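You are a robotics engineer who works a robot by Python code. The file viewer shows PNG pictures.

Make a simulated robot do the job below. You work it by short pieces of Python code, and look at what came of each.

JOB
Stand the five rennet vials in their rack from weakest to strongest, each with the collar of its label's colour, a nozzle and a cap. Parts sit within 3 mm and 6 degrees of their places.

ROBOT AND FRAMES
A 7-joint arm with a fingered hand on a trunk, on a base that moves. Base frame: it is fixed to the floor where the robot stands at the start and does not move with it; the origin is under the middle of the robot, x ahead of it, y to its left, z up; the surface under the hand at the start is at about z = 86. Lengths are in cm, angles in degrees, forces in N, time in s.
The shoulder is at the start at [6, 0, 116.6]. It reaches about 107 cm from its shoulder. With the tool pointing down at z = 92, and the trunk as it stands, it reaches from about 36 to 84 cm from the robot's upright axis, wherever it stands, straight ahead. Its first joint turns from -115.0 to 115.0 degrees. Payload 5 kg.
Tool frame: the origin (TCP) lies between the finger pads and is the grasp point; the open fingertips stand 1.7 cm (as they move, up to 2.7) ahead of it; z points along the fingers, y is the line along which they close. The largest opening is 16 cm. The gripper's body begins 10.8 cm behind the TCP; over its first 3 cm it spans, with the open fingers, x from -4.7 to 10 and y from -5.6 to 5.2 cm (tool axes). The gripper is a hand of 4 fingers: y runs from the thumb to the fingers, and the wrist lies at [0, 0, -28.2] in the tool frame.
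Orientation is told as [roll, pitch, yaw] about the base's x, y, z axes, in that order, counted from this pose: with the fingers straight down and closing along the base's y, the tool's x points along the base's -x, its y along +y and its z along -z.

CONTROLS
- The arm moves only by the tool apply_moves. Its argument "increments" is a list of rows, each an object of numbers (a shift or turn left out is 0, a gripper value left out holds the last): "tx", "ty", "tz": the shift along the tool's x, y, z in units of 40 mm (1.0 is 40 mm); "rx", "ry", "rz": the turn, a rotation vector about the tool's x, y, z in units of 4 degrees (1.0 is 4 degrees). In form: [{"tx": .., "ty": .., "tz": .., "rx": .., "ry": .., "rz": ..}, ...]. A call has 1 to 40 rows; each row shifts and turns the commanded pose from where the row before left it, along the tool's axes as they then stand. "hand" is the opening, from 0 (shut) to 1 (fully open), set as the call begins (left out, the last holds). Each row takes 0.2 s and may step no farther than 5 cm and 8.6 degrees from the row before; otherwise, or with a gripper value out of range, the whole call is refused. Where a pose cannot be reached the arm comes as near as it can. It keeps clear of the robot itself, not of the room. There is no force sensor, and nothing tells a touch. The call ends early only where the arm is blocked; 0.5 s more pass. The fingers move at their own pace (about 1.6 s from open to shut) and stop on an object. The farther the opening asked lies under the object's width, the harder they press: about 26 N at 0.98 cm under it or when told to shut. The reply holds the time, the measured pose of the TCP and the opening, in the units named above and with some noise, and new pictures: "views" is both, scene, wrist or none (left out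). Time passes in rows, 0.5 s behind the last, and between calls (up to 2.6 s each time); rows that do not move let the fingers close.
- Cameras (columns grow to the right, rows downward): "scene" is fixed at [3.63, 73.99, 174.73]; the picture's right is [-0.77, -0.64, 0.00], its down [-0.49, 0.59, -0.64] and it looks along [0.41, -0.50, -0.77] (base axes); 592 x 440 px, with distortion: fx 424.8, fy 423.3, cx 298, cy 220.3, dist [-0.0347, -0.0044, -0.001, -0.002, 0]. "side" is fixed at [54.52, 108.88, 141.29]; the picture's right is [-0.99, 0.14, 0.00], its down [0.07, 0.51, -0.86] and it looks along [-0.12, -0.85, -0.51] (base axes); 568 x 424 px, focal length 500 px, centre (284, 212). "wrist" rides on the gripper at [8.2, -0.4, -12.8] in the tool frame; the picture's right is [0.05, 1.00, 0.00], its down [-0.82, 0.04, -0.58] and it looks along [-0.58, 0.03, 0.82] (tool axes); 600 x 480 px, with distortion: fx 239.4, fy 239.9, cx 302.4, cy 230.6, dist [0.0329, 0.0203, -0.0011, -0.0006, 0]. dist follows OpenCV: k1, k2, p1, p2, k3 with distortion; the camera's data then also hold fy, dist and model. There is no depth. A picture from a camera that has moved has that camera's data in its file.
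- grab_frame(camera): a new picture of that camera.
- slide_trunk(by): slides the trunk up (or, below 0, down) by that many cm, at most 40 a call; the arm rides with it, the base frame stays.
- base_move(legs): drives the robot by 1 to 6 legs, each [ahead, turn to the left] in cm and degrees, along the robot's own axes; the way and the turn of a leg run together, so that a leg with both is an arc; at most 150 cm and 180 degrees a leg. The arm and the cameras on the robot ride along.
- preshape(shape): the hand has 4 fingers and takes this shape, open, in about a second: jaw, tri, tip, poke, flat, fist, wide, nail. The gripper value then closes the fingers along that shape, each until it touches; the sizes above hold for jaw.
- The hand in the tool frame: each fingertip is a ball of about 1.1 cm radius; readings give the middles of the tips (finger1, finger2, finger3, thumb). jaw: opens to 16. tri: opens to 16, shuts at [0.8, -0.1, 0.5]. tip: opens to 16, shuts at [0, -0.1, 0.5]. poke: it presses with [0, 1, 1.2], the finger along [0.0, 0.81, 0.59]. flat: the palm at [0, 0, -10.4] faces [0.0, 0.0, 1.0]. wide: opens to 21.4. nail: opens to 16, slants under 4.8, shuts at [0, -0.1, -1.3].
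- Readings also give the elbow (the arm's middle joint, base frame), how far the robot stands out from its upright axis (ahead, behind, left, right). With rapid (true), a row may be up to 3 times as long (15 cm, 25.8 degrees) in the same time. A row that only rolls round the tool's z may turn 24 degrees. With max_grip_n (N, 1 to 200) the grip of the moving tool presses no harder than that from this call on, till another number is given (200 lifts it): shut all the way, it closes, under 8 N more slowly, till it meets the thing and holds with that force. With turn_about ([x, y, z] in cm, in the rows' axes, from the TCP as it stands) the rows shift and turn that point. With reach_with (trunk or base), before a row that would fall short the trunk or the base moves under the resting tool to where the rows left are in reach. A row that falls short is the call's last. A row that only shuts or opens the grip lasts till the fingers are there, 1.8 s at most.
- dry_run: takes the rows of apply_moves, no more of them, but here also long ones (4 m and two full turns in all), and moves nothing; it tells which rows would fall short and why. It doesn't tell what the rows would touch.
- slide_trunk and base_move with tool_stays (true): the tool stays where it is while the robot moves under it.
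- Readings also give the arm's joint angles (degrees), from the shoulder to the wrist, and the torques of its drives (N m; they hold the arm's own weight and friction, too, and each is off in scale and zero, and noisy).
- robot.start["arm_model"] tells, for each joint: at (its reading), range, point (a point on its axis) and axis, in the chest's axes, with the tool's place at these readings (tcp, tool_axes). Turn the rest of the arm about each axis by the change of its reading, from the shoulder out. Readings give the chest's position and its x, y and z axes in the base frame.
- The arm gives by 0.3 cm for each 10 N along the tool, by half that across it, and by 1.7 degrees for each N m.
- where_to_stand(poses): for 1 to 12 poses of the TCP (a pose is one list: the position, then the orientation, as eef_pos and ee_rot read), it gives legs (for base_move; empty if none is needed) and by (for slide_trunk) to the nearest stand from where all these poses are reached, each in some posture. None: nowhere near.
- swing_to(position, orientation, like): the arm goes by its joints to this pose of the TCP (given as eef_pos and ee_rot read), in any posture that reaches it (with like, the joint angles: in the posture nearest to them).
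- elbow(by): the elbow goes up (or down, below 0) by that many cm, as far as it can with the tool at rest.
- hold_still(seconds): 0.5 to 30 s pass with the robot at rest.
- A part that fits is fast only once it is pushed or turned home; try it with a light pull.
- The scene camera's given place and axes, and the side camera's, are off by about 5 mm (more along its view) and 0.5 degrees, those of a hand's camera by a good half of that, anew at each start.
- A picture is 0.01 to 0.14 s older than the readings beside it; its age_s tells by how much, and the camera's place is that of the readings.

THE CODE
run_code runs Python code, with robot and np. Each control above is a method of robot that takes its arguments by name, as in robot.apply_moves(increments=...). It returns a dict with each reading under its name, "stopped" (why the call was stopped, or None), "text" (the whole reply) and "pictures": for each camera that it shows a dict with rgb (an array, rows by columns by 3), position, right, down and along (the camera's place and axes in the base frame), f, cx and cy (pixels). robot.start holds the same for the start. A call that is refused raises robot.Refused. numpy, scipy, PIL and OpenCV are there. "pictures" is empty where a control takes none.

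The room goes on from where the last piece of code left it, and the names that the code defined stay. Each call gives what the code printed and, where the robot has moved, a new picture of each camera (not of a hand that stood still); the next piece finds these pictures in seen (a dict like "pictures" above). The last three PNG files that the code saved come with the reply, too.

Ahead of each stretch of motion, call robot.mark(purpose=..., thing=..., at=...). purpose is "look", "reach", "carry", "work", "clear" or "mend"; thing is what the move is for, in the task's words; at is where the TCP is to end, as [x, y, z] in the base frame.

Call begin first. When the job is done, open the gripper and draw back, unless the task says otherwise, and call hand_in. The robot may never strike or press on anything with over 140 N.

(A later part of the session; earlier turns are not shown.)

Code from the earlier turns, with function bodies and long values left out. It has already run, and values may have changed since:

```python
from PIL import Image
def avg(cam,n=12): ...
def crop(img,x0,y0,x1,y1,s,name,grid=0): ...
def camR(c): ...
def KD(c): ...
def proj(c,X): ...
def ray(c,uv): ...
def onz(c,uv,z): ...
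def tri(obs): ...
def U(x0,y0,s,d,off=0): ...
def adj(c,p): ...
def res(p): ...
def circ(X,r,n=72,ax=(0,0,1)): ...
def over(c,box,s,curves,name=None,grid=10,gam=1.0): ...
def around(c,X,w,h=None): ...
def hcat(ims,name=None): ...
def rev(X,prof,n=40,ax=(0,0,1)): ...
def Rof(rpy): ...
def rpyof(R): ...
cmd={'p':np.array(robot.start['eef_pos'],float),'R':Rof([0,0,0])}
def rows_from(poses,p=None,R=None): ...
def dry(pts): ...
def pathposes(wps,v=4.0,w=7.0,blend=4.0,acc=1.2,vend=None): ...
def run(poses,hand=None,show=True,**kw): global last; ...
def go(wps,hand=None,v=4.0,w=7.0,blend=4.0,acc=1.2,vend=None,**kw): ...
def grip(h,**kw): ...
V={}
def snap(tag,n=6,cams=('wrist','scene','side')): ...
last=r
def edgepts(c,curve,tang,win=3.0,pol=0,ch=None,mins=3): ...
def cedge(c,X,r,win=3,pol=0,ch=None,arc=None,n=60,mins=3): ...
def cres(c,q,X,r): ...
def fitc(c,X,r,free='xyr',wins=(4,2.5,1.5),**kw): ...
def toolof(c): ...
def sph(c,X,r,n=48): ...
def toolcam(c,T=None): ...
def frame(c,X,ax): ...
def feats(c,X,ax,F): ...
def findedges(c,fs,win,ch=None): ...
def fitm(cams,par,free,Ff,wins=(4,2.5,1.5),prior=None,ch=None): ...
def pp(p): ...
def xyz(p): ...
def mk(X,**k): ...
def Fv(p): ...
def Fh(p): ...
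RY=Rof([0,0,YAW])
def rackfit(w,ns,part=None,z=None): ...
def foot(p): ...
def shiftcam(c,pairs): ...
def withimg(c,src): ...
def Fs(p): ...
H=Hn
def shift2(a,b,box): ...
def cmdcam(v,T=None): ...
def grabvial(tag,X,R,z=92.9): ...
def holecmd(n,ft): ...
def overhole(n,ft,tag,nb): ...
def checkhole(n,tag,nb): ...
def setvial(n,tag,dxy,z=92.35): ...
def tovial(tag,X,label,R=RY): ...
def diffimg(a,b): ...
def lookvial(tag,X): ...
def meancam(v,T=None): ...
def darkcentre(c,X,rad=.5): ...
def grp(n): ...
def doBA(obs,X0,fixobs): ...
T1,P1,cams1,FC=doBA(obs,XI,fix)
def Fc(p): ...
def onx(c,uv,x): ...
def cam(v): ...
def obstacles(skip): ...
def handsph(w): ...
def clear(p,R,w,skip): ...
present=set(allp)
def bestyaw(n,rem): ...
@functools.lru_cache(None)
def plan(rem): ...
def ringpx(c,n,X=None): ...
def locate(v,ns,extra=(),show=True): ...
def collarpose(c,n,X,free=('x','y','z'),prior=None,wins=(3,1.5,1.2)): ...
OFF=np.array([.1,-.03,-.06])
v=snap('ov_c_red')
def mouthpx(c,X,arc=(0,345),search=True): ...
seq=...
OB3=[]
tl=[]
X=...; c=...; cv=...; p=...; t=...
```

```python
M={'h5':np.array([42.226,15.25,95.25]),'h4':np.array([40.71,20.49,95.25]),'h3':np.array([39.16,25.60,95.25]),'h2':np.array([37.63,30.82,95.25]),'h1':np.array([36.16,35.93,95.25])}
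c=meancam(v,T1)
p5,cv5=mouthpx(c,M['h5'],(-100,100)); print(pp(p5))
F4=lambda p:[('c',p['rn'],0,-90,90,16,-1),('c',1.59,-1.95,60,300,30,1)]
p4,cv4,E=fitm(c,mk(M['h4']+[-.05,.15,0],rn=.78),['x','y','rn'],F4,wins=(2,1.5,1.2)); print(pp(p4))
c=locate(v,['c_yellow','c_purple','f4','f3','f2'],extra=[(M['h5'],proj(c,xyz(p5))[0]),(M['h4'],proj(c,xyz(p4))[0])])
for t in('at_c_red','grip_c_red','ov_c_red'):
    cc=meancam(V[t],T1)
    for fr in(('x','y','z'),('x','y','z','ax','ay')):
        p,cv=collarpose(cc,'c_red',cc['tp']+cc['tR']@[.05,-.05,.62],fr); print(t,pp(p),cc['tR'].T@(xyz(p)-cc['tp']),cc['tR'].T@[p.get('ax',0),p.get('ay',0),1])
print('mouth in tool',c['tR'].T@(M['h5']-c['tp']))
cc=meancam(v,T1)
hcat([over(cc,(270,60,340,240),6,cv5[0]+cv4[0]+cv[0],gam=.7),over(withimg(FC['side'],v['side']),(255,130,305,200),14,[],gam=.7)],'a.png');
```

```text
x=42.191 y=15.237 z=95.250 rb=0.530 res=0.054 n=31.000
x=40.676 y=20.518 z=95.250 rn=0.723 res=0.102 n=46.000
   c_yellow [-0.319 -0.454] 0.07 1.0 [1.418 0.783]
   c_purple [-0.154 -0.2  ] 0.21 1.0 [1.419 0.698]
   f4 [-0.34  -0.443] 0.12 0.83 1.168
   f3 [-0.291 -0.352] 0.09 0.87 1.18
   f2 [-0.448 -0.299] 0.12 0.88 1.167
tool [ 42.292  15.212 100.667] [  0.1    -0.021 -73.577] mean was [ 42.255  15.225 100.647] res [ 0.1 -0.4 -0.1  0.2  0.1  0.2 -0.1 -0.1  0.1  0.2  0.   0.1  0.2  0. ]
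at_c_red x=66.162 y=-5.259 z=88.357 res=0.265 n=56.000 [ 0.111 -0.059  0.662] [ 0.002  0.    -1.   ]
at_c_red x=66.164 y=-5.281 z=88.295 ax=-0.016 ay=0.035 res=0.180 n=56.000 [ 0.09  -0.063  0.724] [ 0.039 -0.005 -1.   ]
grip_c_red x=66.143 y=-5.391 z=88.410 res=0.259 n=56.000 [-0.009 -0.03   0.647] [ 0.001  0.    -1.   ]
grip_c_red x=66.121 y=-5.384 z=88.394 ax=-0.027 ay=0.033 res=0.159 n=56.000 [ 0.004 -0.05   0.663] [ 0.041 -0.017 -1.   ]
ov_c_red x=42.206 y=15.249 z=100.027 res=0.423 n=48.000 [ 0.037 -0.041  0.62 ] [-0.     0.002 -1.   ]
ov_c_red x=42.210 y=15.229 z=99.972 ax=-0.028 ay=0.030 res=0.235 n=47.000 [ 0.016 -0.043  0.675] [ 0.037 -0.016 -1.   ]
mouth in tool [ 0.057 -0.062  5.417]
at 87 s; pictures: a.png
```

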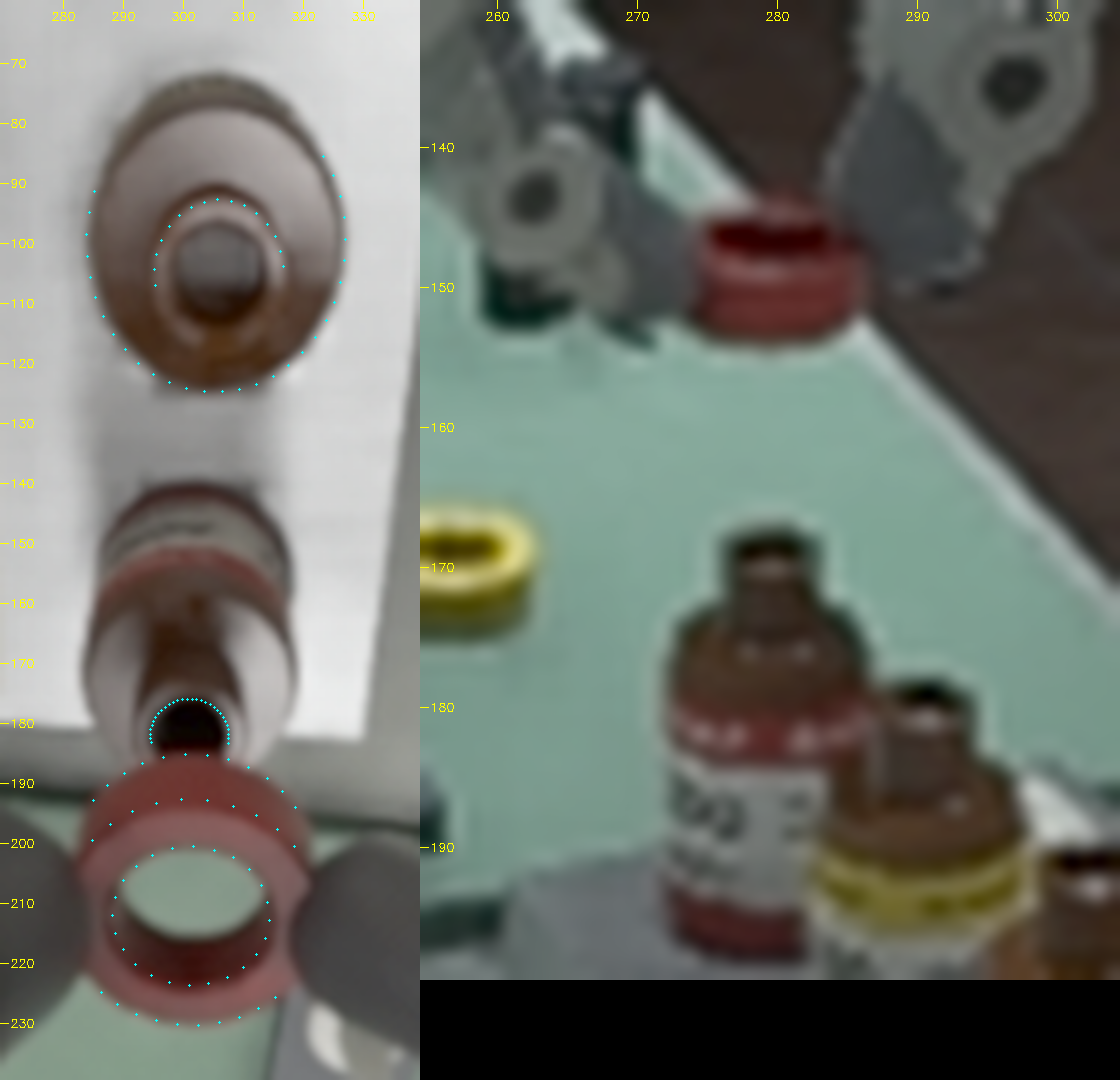

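```python
go([(cmd['p']+RY@[-.02,-.03,3.35],RY)],v=1.5,acc=.6,vend=.35)
v=snap('nr_c_red')
def bodypx(c,n):
    """mouth px of a vial seen from nearly above, from its body outline and neck"""
    F=lambda p:[('c',p['R'],-1.95,50,310,40,1)]
    p,cv,E=fitm(c,mk(M[n],R=1.59),['x','y','R'],F,wins=(4,2,1.2)); return (M[n]-[0,0,1.95],proj(c,xyz(p)-[0,0,1.95])[0]),p,cv
c=meancam(v,T1); e4,p4,cv4=bodypx(c,'h4'); print(pp(p4))
c=locate(v,['c_yellow','c_purple','f5','f4','f3','f2'],extra=[e4])
print('mouth in tool',c['tR'].T@(M['h5']-c['tp']))
hcat([over(c,(265,70,345,240),6,rev(M['h5'],[(.5,0),(.78,0),(1.59,-1.95)],24)+rev(M['h4'],[(.5,0),(1.59,-1.95)],24),gam=.7),over(withimg(FC['side'],v['side']),(255,145,305,205),14,[],gam=.7)],'a.png');
```

```text
6 rows t 88.2 cmd [42.399 15.195 97.19 ] [  0.    0.  -73.6] read [42.08, 15.16, 97.28] [0.0, 0.0, -73.6] w 2.14 stop None 
   tips [-0.04, 1.95, 0.6] [-0.06, -2.36, 0.36] tq [-1.18, -18.18, -0.17, -4.39, 0.23, -0.32, 0.04] q [-16.5, 11.6, 6.7, 129.7, -13.8, 45.1, -3.5]
x=40.629 y=20.474 z=95.250 R=1.584 res=0.126 n=40.000
   c_yellow [-0.807 -0.455] 0.08 1.0 [1.396 0.788]
   c_purple [-0.461 -0.406] 0.2 1.0 [1.391 0.705]
   f5 [-0.972 -0.451] 0.12 0.87 1.154
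   f4 [-0.83  -0.543] 0.12 0.83 1.152
   f3 [-0.877 -0.521] 0.08 0.87 1.164
   f2 [-0.878 -0.45 ] 0.15 0.87 1.161
tool [42.337 15.185 97.271] [  0.007   0.045 -73.593] mean was [42.253 15.164 97.214] res [-0.1 -0.1  0.1  0.  -0.1 -0.   0.1  0.1  0.   0.1  0.2  0.1  0.2  0. ]
mouth in tool [ 0.092 -0.089  2.021]
at 88 s; pictures: scene, wrist, side, a.png
```

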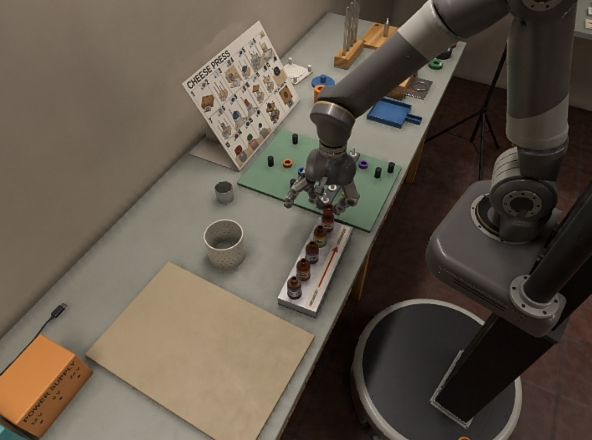

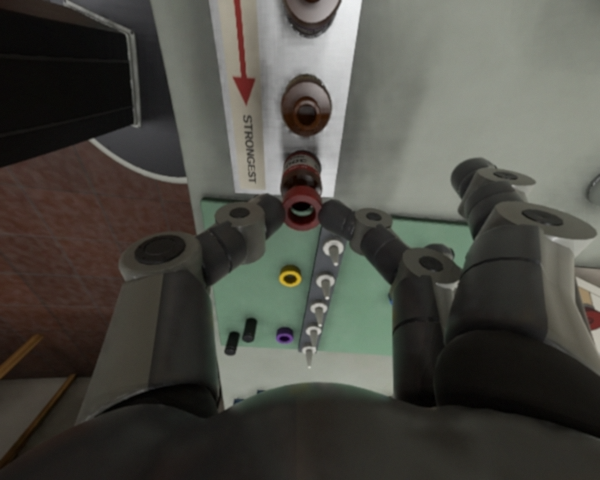

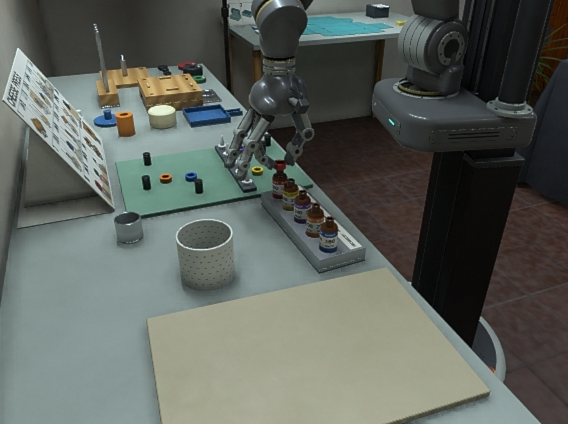

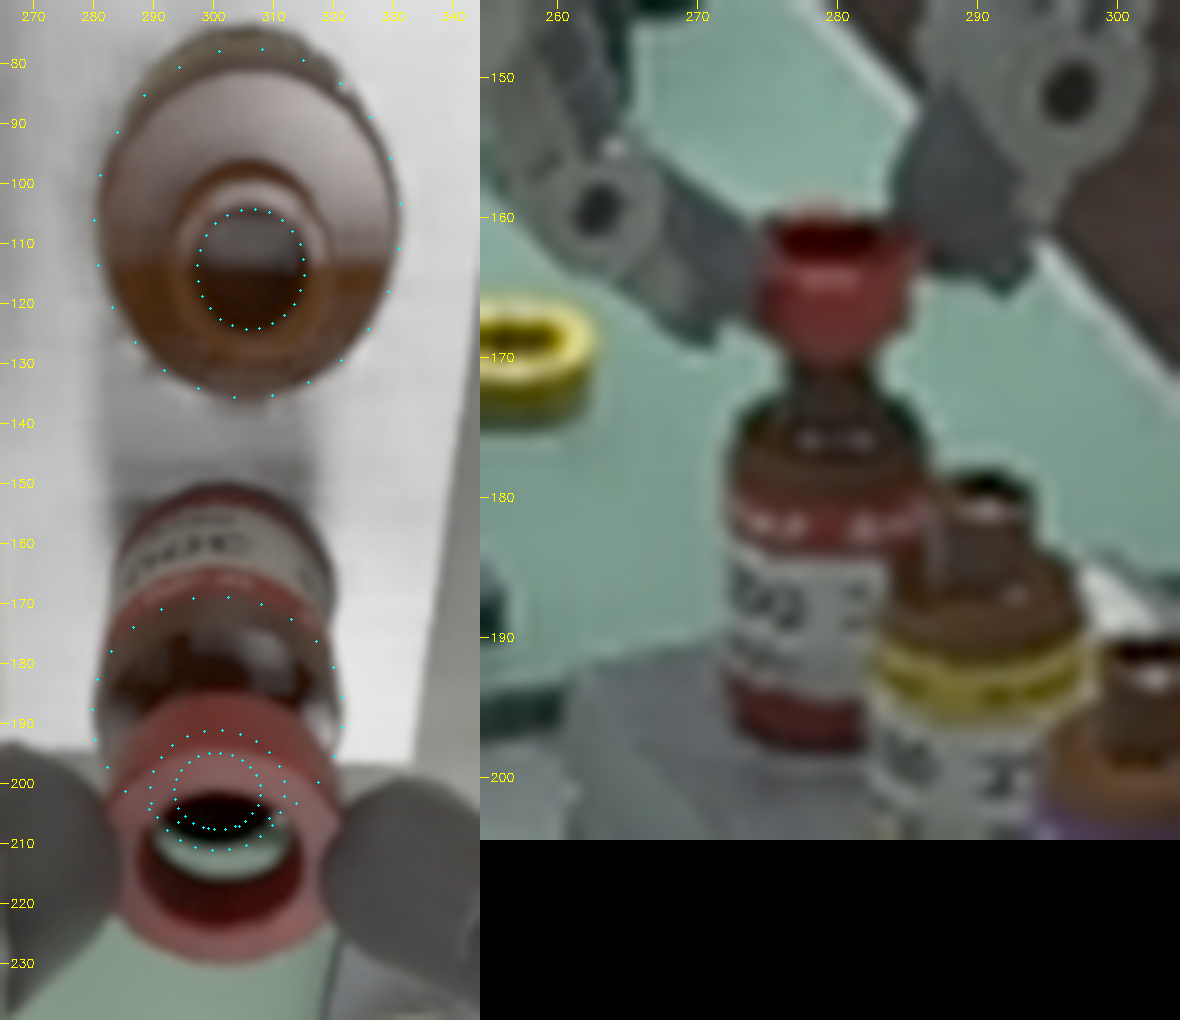

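```python
p1=cmd['p']+RY@[.01,-.06,0]
go([(p1+[0,0,-.15],RY),(p1+[0,0,-1.45],RY)],v=.4,acc=.25,blend=.08)
def state(tag,n,cn,nb='h4',ns=('c_yellow','c_purple','f5','f4','f3','f2')):
    v=snap(tag);c=meancam(v,T1); ex=[]
    if nb: e4,p4,cv4=bodypx(c,nb); ex=[e4]
    c=locate(v,ns,extra=ex,show=False); print('mouth in tool',c['tR'].T@(M[n]-c['tp']))
    p,cv=collarpose(c,cn,c['tp']+c['tR']@[.05,-.05,.62],('x','y','z','ax','ay')); print(pp(p),c['tR'].T@(xyz(p)-c['tp']),c['tR'].T@[p['ax'],p['ay'],1])
    hcat([over(c,(265,150,345,240),9,rev(M[n],[(.5,0)],24),gam=.7),over(withimg(FC['side'],v['side']),around(FC['side'],M[n]-[0,0,1],25,28),14,[],gam=.7)],'a.png'); return c
c=state('on_c_red','h5','c_red')
```

```text
6 rows t 89.6 cmd [42.339 15.188 95.74 ] [  0.    0.  -73.6] read [42.14, 15.24, 95.99] [0.0, 0.0, -73.6] w 2.14 stop None 
   tips [-0.04, 1.95, 0.6] [-0.06, -2.36, 0.36] tq [-1.05, -18.77, -0.19, -4.09, 0.18, -0.31, 0.06] q [-16.6, 13.2, 6.6, 130.3, -13.5, 42.6, -2.5]
tool [42.243 15.187 95.923] [ -0.007   0.047 -73.569] mean was [42.174 15.193 95.899] res [-0.1  0.   0.1  0.  -0.1 -0.1  0.1  0.   0.1  0.   0.   0.1  0.2  0. ]
mouth in tool [0.065 0.002 0.674]
x=42.218 y=15.212 z=95.300 ax=0.005 ay=0.003 res=0.165 n=50.000 [ 0.031 -0.017  0.624] [ 0.003  0.005 -1.   ]
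at 90 s; pictures: scene, wrist, side, a.png
```

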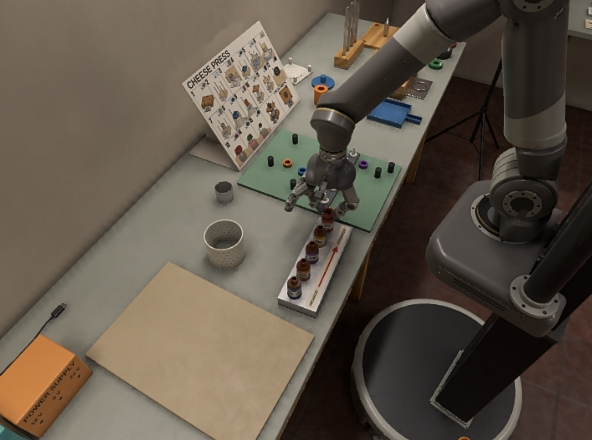

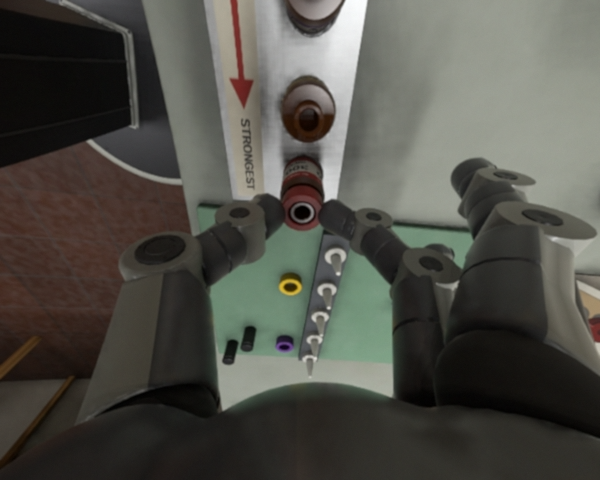

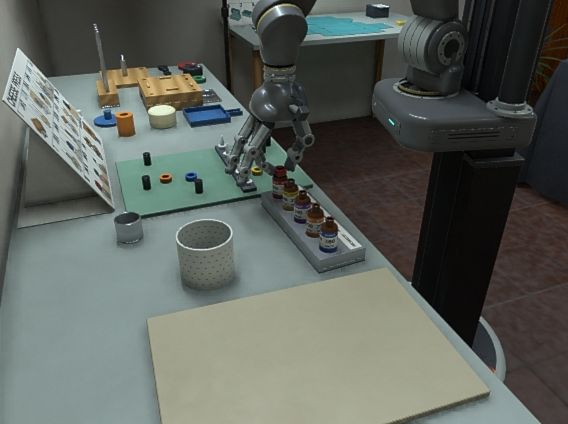

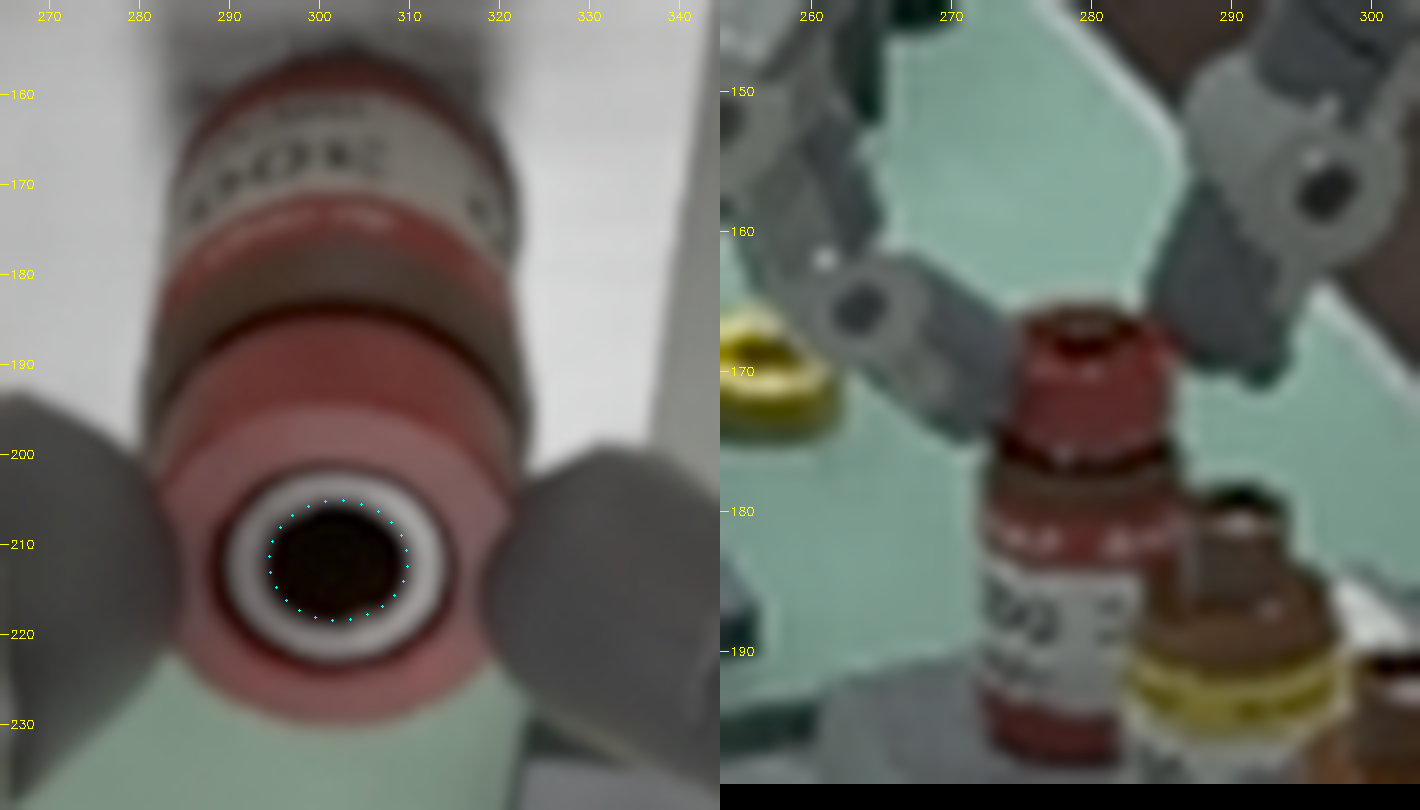

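```python
robot.mark(purpose="work",thing="red collar: press home",at=[42.3,15.2,95.6])
go([(cmd['p']+[0,0,-.35],RY)],v=.25,acc=.25)
c=state('pr_c_red','h5','c_red')
```

```text
3 rows t 90.5 cmd [42.339 15.188 95.39 ] [  0.    0.  -73.6] read [42.03, 15.19, 95.57] [0.0, 0.0, -73.6] w 2.14 stop None 
   tips [-0.04, 1.95, 0.6] [0.04, -2.25, 0.47] tq [-0.3, -19.09, -0.24, -4.07, 0.26, -0.2, -0.01] q [-16.7, 13.6, 6.6, 130.4, -13.4, 42.0, -2.2]
tool [42.223 15.208 95.562] [  0.038   0.021 -73.582] mean was [42.155 15.158 95.48 ] res [-0.  -0.1  0.1  0.1 -0.2 -0.1  0.1 -0.   0.   0.1  0.1  0.1  0.2  0.1]
mouth in tool [0.04  0.014 0.312]
x=42.154 y=15.233 z=95.031 ax=-0.050 ay=-0.029 res=0.286 n=46.000 [ 0.044 -0.059  0.531] [-0.013 -0.056 -1.   ]
at 91 s; pictures: scene, wrist, side, a.png
```

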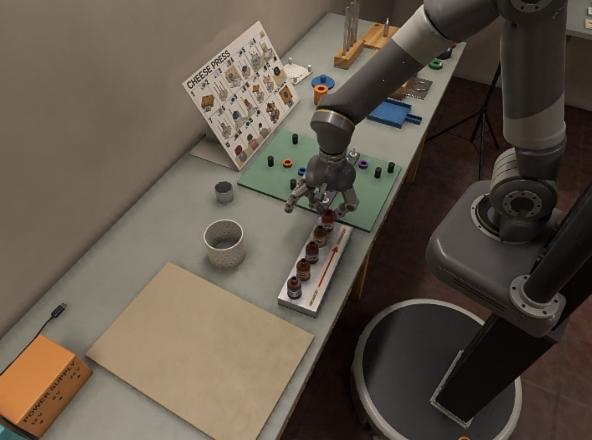

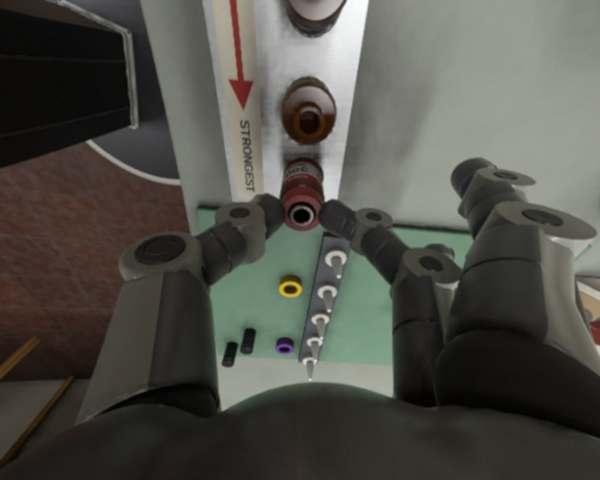

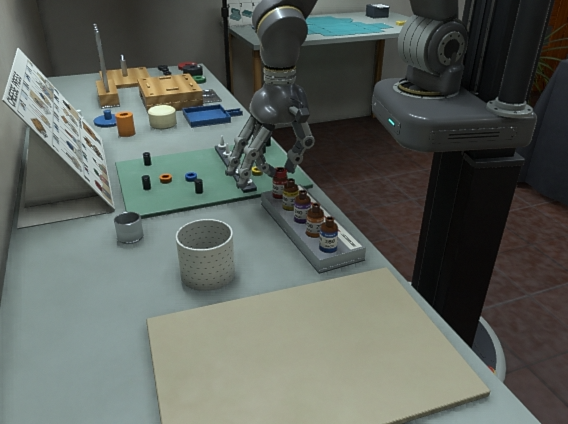

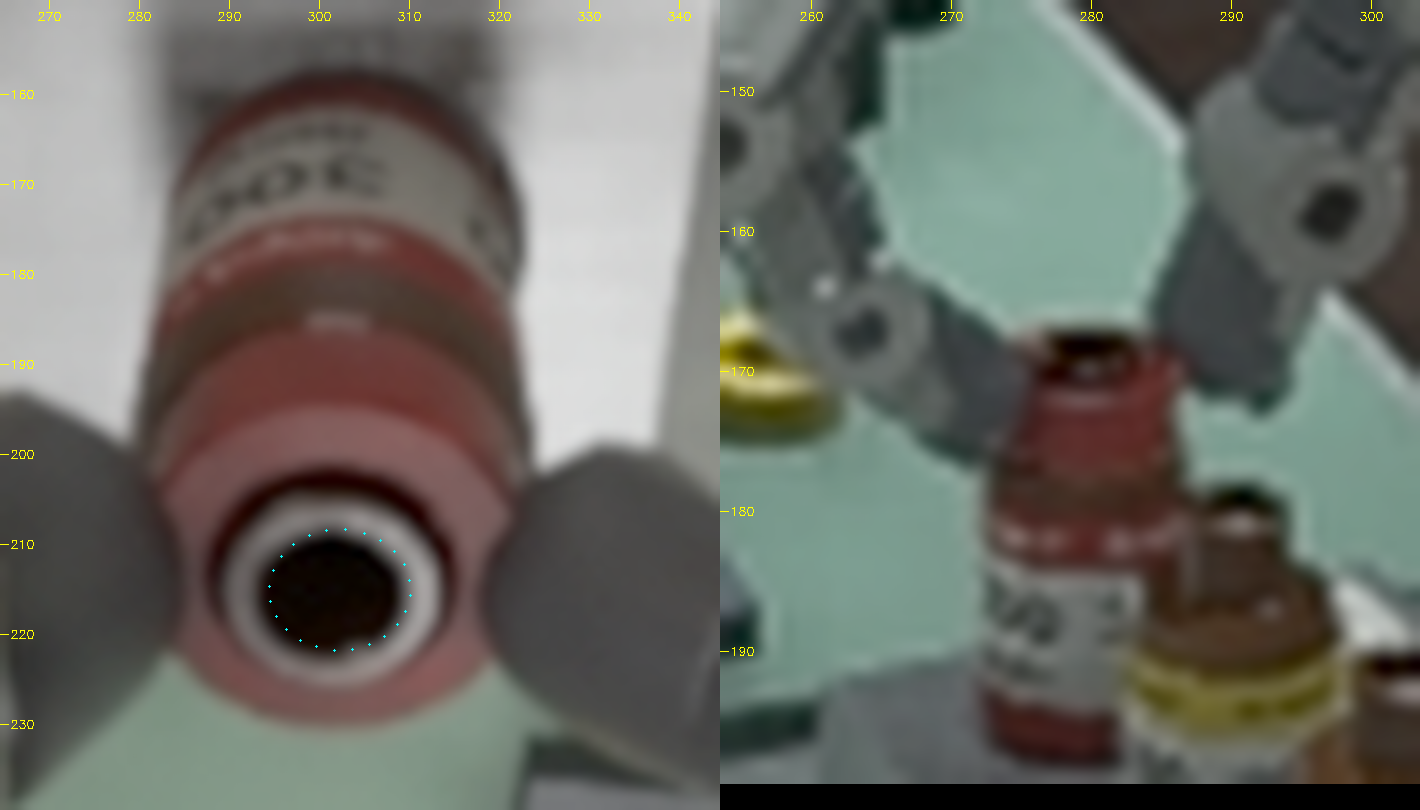

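```python
go([(cmd['p']+[0,0,-.3],RY)],v=.25,acc=.25)
c=state('pr2_c_red','h5','c_red')
for a,b in(('on_c_red','pr_c_red'),('pr_c_red','pr2_c_red')):
    print('collar',shift2(V[a]['wrist'],V[b]['wrist'],(288,188,316,200)),'side collar',shift2(V[a]['side'],V[b]['side'],(275,169,286,176)),'side hand',shift2(V[a]['side'],V[b]['side'],(288,150,302,168)),'vial',shift2(V[a]['side'],V[b]['side'],(272,181,282,196)))
```

```text
3 rows t 91.4 cmd [42.339 15.188 95.09 ] [  0.    0.  -73.6] read [42.26, 15.15, 95.58] [0.1, 0.0, -73.6] w 2.17 stop None 
   tips [-0.04, 1.95, 0.6] [0.04, -2.25, 0.47] tq [-0.67, -15.8, -0.35, -2.56, 0.17, -0.09, 0.01] q [-16.6, 13.7, 6.5, 130.5, -13.4, 41.6, -2.1]
tool [42.256 15.182 95.441] [  0.089   0.038 -73.568] mean was [42.216 15.172 95.338] res [-0.1 -0.1  0.1  0.1 -0.1 -0.1  0.1  0.1  0.1  0.1  0.1  0.1  0.2  0. ]
mouth in tool [ 0.073 -0.01   0.191]
x=42.269 y=15.215 z=94.920 ax=0.020 ay=0.028 res=0.151 n=41.000 [0.027 0.021 0.521] [ 0.022  0.029 -1.   ]
collar (array([0.34, 0.12]), 0.99) side collar (array([0.28, 2.07]), 0.7) side hand (array([0.57, 0.99]), 0.88) vial (array([ 0.33, -0.01]), 0.97)
collar (array([0.29, 0.64]), 0.97) side collar (array([-0.44,  0.16]), 0.91) side hand (array([-0.03,  0.16]), 0.97) vial (array([-0.18, -0.01]), 0.99)
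at 91 s; pictures: scene, wrist, side, a.png
```

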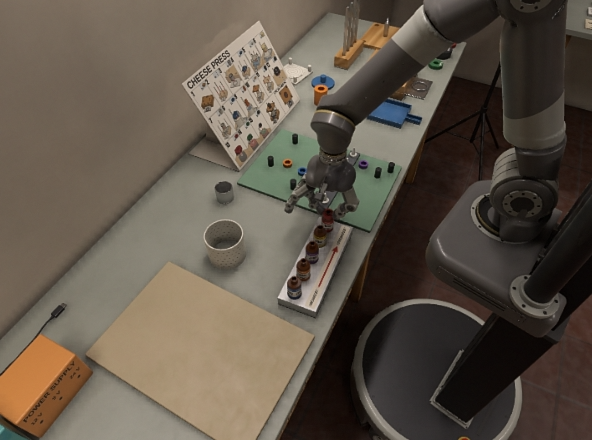

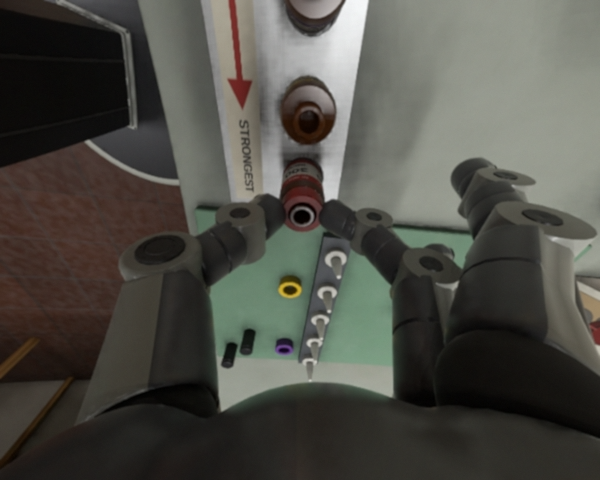

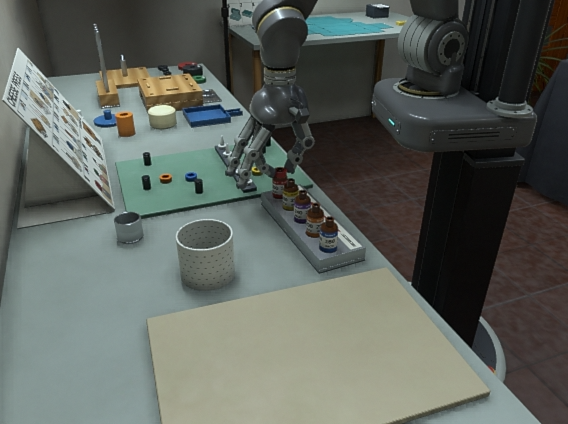

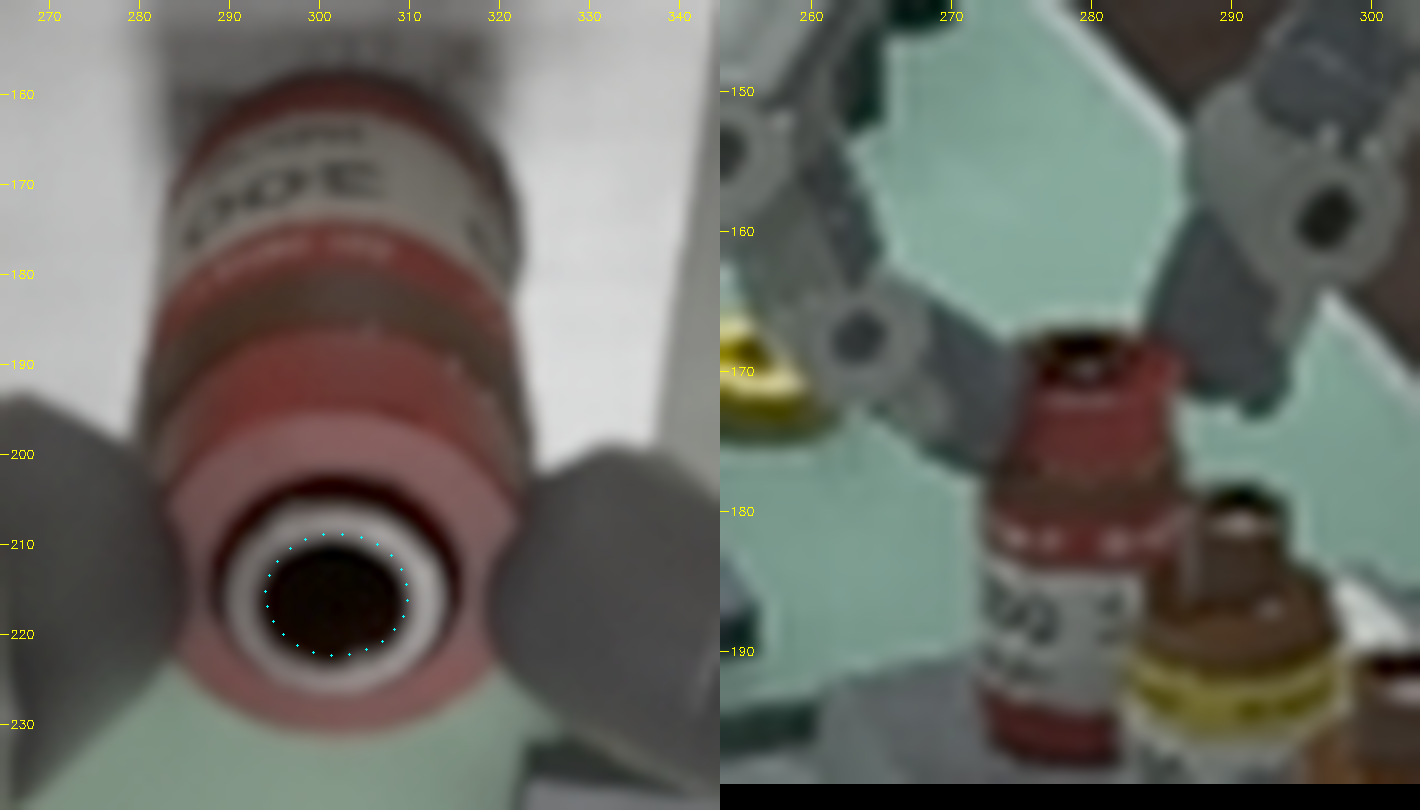

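```python
robot.mark(purpose="work",thing="red collar: light pull",at=[42.3,15.2,95.9])
go([(cmd['p']+[0,0,.7],RY)],v=.3,acc=.3)
c=state('pull_c_red','h5','c_red')
a,b='pr2_c_red','pull_c_red'
print('collar',shift2(V[a]['wrist'],V[b]['wrist'],(288,188,316,200)),'label',shift2(V[a]['wrist'],V[b]['wrist'],(288,161,316,180)),'side hand',shift2(V[a]['side'],V[b]['side'],(288,150,302,168)),'vial',shift2(V[a]['side'],V[b]['side'],(272,181,282,196)))
```

```text
4 rows t 92.5 cmd [42.339 15.188 95.79 ] [  0.    0.  -73.6] read [42.09, 15.16, 96.07] [0.0, 0.0, -73.6] w 2.17 stop None 
   tips [-0.04, 1.95, 0.6] [0.04, -2.25, 0.47] tq [-0.58, -19.01, -0.15, -4.54, 0.17, -0.1, -0.01] q [-16.6, 13.2, 6.6, 130.4, -13.5, 42.5, -2.4]
tool [42.247 15.201 95.888] [  0.011   0.07  -73.578] mean was [42.195 15.17  95.933] res [-0.1  0.1  0.1 -0.  -0.1 -0.1  0.  -0.1  0.1  0.   0.   0.   0.2 -0.1]
mouth in tool [ 0.052 -0.007  0.638]
x=42.215 y=15.215 z=95.316 ax=-0.025 ay=-0.033 res=0.174 n=47.000 [ 0.022 -0.027  0.572] [-0.023 -0.033 -1.   ]
collar (array([-0.3 , -0.53]), 0.94) label (array([ 0.2 , -1.78]), 0.96) side hand (array([-0.37, -0.96]), 0.85) vial (array([-0.1 , -0.05]), 0.98)
at 93 s; pictures: scene, wrist, side, a.png
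```

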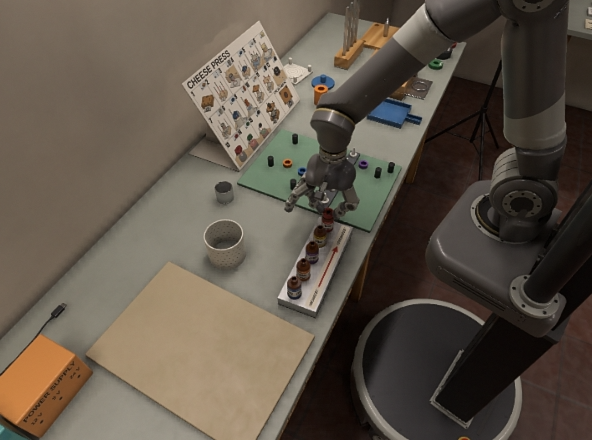

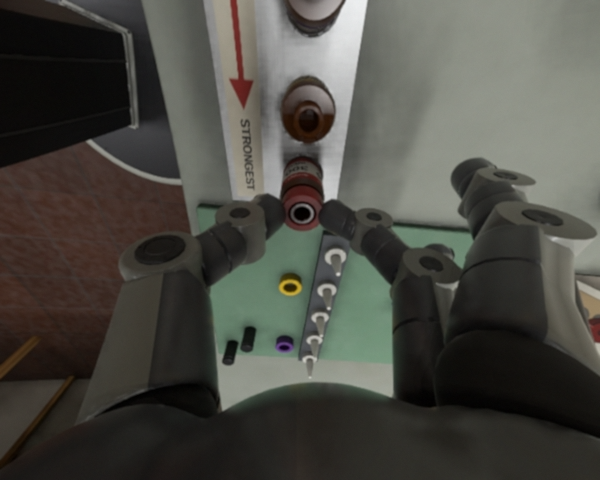

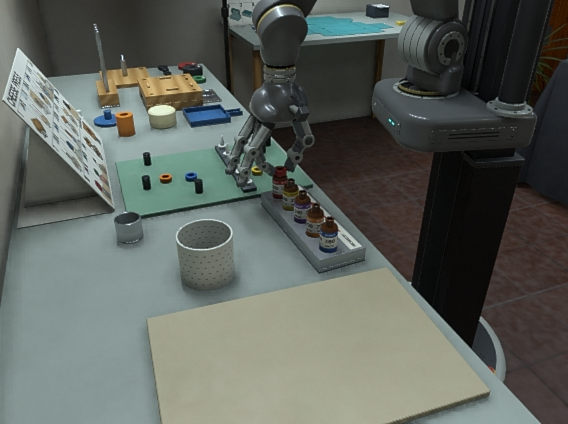

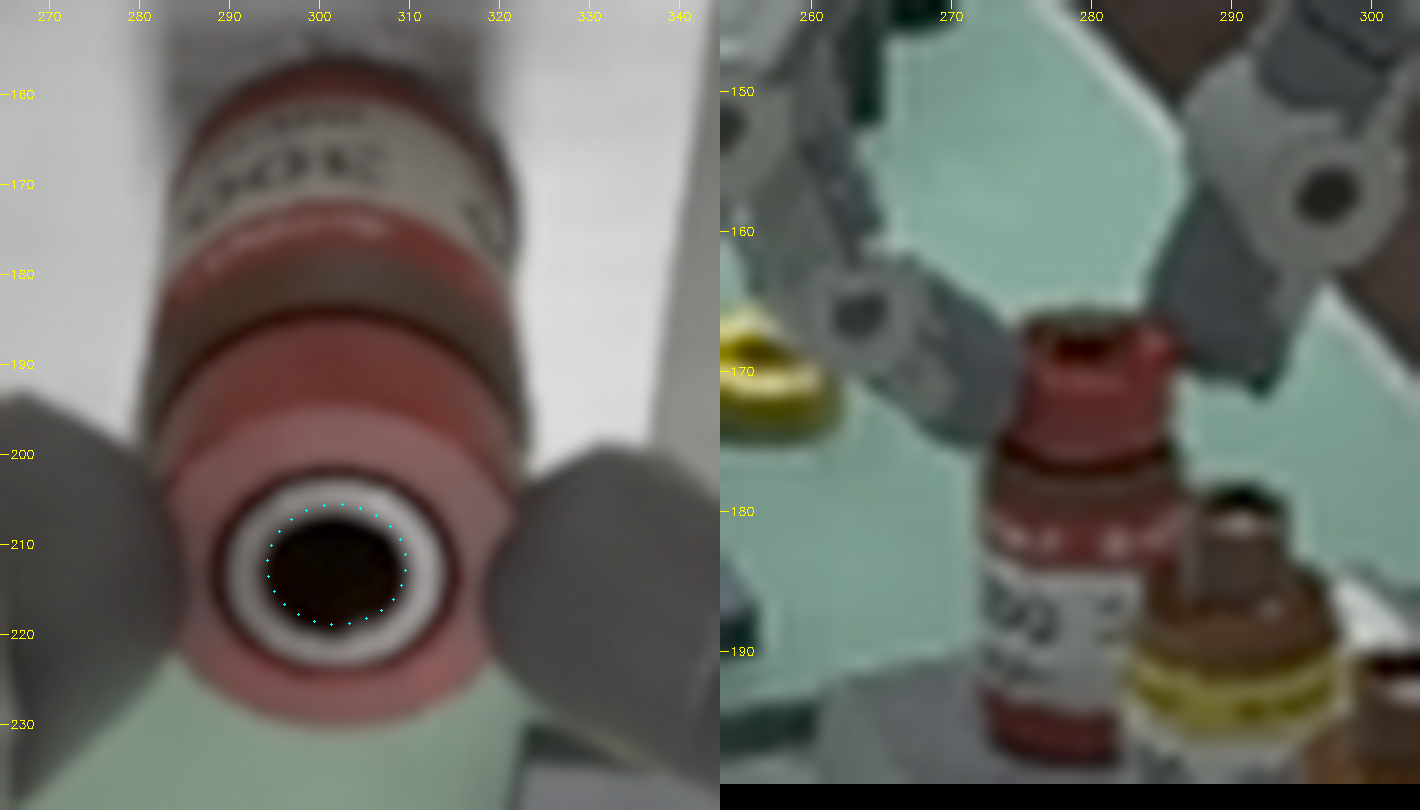

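```python
robot.mark(purpose="work",thing="red collar: press home and try it",at=[42.3,15.2,95.4])
go([(np.r_[cmd['p'][:2],94.7],RY)],v=.35,acc=.3)
c=state('pr3_c_red','h5','c_red')
go([(np.r_[cmd['p'][:2],95.65],RY)],v=.35,acc=.3)
c=state('pull2_c_red','h5','c_red')
a,b='pr3_c_red','pull2_c_red'
print('collar',shift2(V[a]['wrist'],V[b]['wrist'],(288,188,316,200)),'label',shift2(V[a]['wrist'],V[b]['wrist'],(288,161,316,180)),'side hand',shift2(V[a]['side'],V[b]['side'],(288,150,302,168)),'vial',shift2(V[a]['side'],V[b]['side'],(272,181,282,196)))
hcat([over(V[t]['wrist'],(270,150,335,240),8,[],gam=.7) for t in(a,b)],'b.png');
```

```text
5 rows t 93.8 cmd [42.339 15.188 94.7  ] [  0.    0.  -73.6] read [42.17, 15.3, 95.42] [0.1, 0.0, -73.6] w 2.25 stop None 
   tips [-0.06, 2.01, 0.5] [0.04, -2.25, 0.47] tq [-0.89, -12.99, -0.38, -2.3, 0.22, -0.55, 0.02] q [-16.7, 14.0, 6.5, 130.5, -13.4, 41.3, -1.9]
tool [42.249 15.221 95.318] [  0.13   -0.002 -73.608] mean was [42.218 15.226 95.137] res [-0.1 -0.1  0.   0.  -0.1 -0.   0.1  0.1  0.1  0.1  0.1  0.1  0.2  0.1]
mouth in tool [ 0.034 -0.014  0.068]
x=42.232 y=15.268 z=94.992 ax=0.027 ay=0.005 res=0.193 n=42.000 [ 0.049 -0.004  0.326] [-0.003  0.03  -1.   ]
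4 rows t 94.8 cmd [42.339 15.188 95.65 ] [  0.    0.  -73.6] read [42.21, 15.28, 95.9] [0.0, 0.0, -73.6] w 2.24 stop None 
   tips [0.04, 1.96, 0.63] [0.04, -2.25, 0.47] tq [-0.51, -18.67, -0.15, -4.45, 0.2, -0.12, -0.03] q [-16.7, 13.3, 6.6, 130.3, -13.5, 42.3, -2.3]
tool [42.248 15.252 95.768] [  0.052   0.032 -73.552] mean was [42.256 15.205 95.762] res [-0.1 -0.1  0.  -0.   0.  -0.1  0.   0.1  0.   0.1  0.2 -0. ]
mouth in tool [ 0.004 -0.022  0.518]
x=42.240 y=15.245 z=95.225 ax=0.015 ay=-0.025 res=0.159 n=47.000 [-0.005 -0.011  0.543] [-0.027  0.008 -1.   ]
collar (array([-0.3 , -0.89]), 0.97) label (array([-0.13, -1.62]), 0.96) side hand (array([-0.42, -1.36]), 0.8) vial (array([ 0.08, -0.03]), 0.99)
at 95 s; pictures: scene, wrist, side, a.png, b.png
```

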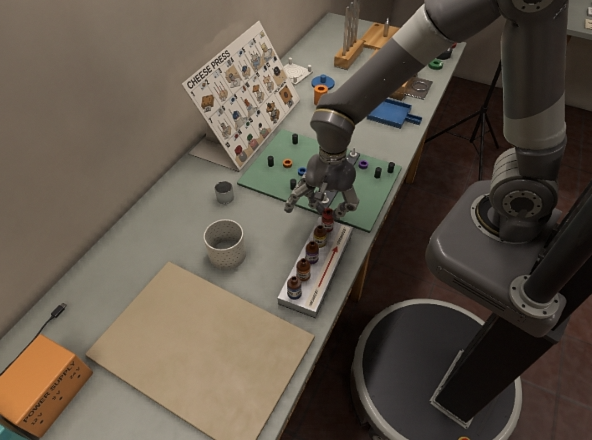

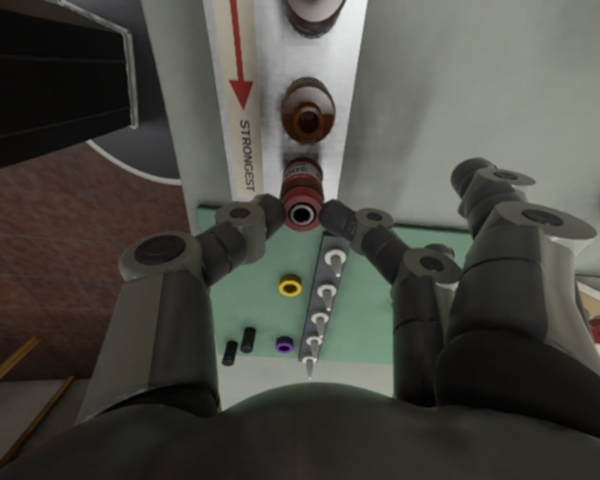

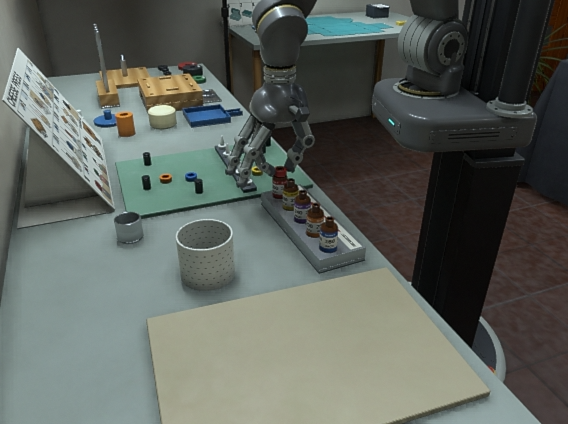

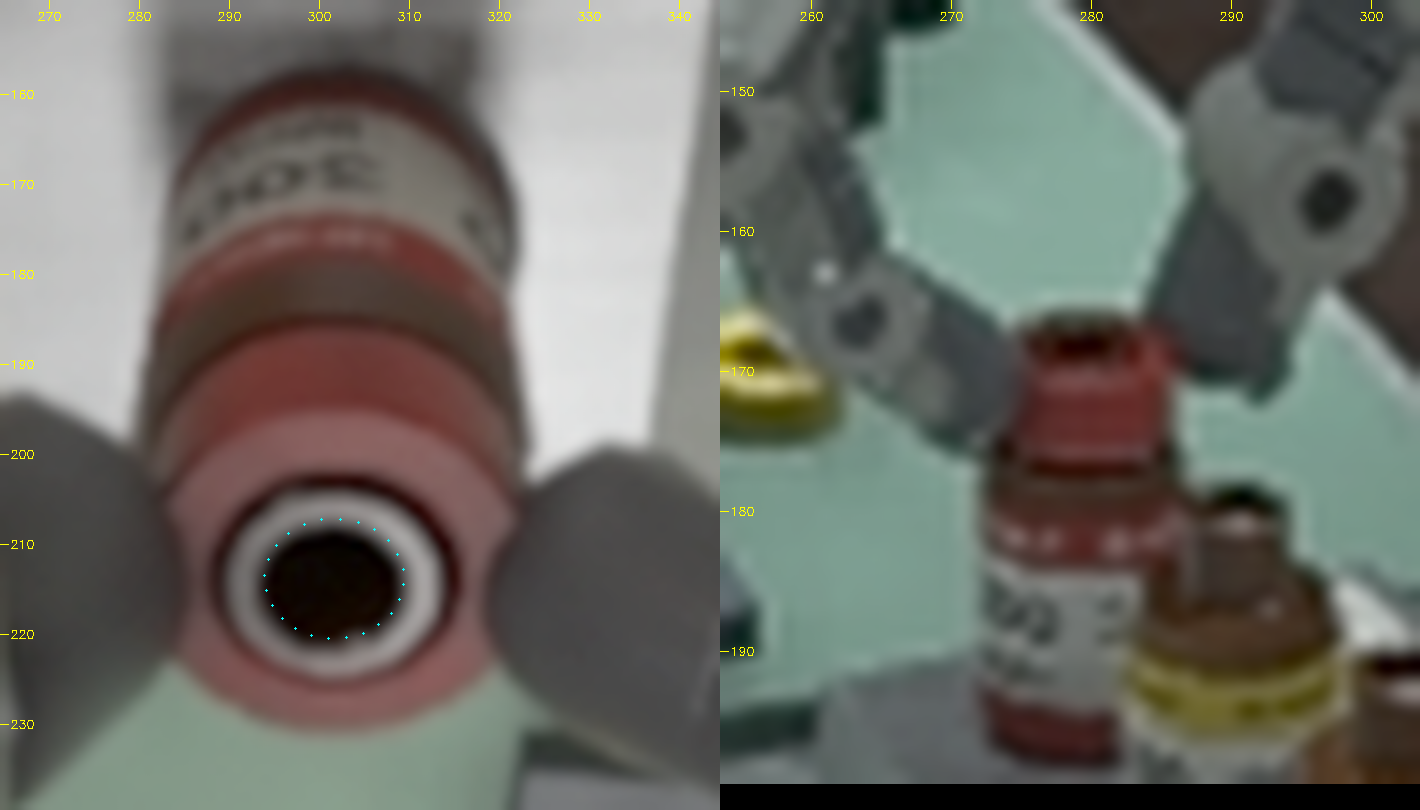

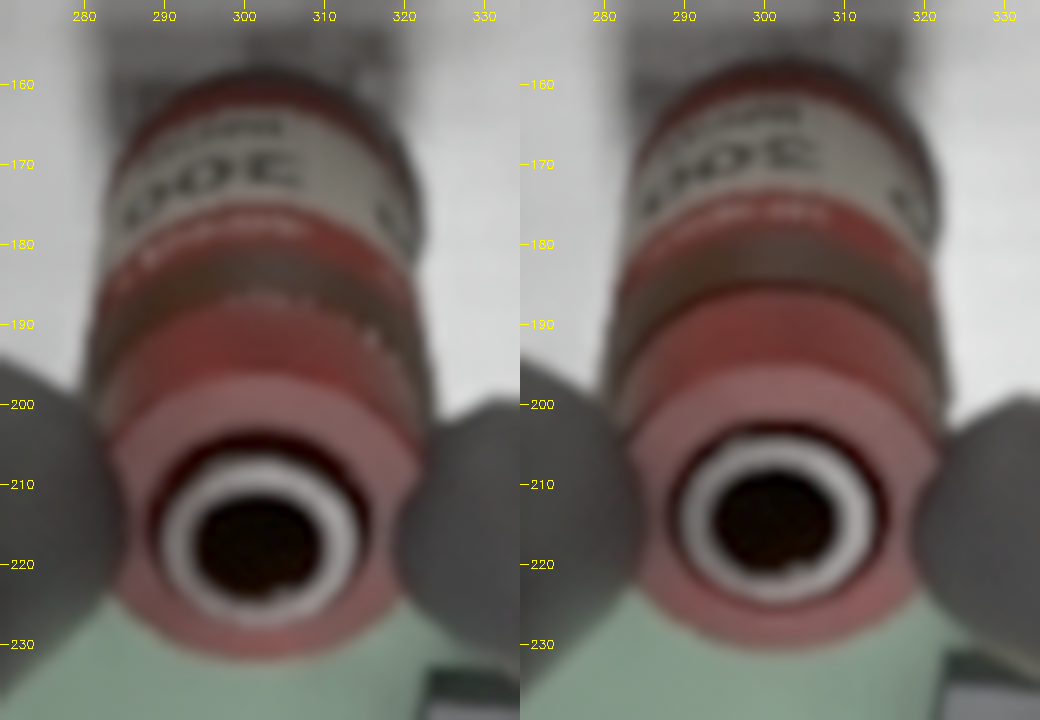

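```python
go([(np.r_[cmd['p'][:2],95.3],RY)],v=.35,acc=.3)
robot.mark(purpose="clear",thing="red collar",at=[42.3,15.2,99])
OPC=4.3/16
grip(OPC); snap('rel_c_red')
present.discard('c_red')
OFFM=np.array([.17,-.06,-.1])
def topart(n,yaw,label,zpre=92.6,ztop=100.5,hand=None,zg=89.1):
    R=Rof([0,0,yaw]); X=P1[n]; robot.mark(purpose="reach",thing=label,at=[round(X[0],1),round(X[1],1),zg])
    y0=rpyof(cmd['R'])[2]; t=X*[1,1,0]+OFFM
    a=np.r_[cmd['p'][:2],ztop]; b=t+[0,0,min(ztop,zpre+5.5)]
    wp=[(a,cmd['R'])]
    if abs(yaw-y0)>150: wp.append(((a+b)/2,Rof([0,0,(yaw+y0)/2])))
    go(wp+[(b,R),(t+[0,0,zpre],R)],blend=3.5,w=8,hand=hand,vend=.8)
    return snap('pre_'+n)
def near(n,k=7):
    c=cam(V['pre_'+n]) if False else None
    return sorted([m for m in present if grp(m) in('c','f')],key=lambda m:np.linalg.norm(P1[m]-P1[n]))[:k]
v=topart('c_purple',-160,'purple collar',zpre=93.6)
c=locate(v,near('c_purple')); uv=ringpx(c,'c_purple')[0]; X=onz(c,uv,88.44); print(X,c['tR'].T@(X-c['tp']))
over(c,(240,140,365,240),7,rev(X,[(1.4,0),(.85,0)]),'a.png',gam=.7);
```

```text
3 rows t 95.6 cmd [42.339 15.188 95.3  ] [  0.    0.  -73.6] read [42.22, 15.14, 95.64] [0.0, 0.0, -73.6] w 2.24 stop None 
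   tips [0.04, 1.96, 0.63] [0.04, -2.25, 0.47] tq [0.1, -18.04, -0.43, -3.64, 0.22, -0.16, -0.04] q [-16.6, 13.8, 6.5, 130.4, -13.4, 41.7, -2.2]
1 rows t 97.1 cmd [42.339 15.188 95.3  ] [  0.    0.  -73.6] read [42.08, 15.04, 95.48] [0.0, 0.0, -73.6] w 4.41 stop None 
   tips [0.05, 3.25, 0.51] [0.05, -3.46, 0.41] tq [-0.44, -19.12, -0.23, -4.35, 0.22, -0.2, 0.01] q [-16.6, 13.8, 6.5, 130.5, -13.4, 41.6, -2.1]
18 rows t 101.2 cmd [ 49.243 -12.38   93.5  ] [   0.    0. -160.] read [49.14, -12.28, 93.54] [-0.1, -0.1, -160.0] w 4.37 stop None 
   tips [0.05, 3.25, 0.51] [0.05, -3.46, 0.41] tq [-0.03, -22.85, -1.54, -4.26, 0.24, -0.3, -0.02] q [3.1, 22.8, -14.7, 121.2, -1.7, 43.2, 34.5]
   c_purple [0.917 1.648] 0.29 1.0 [1.354 0.876]
   f1 [0.339 2.732] 0.1 0.97 1.145
   f2 [0.944 2.775] 0.07 0.98 1.142
   f3 [1.691 2.852] 0.1 0.87 1.145
   c_yellow [2.668 2.2  ] 0.12 1.0 [1.381 0.847]
   f4 [3.3   3.687] 0.08 0.83 1.146
   c_blue [0. 0.] nan 0.0 [1.4  0.85]
tool [ 49.238 -12.204  93.515] [  -0.078   -0.025 -160.005] mean was [ 49.105 -12.315  93.486] res [-0.3  0.1  0.1 -0.3  0.1 -0.1  0.2  0.2 -0.5  0.   0.  -0. ]
[ 49.093 -12.336  88.44 ] [-0.179  0.081  5.075]
at 101 s; pictures: scene, wrist, side, a.png
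```

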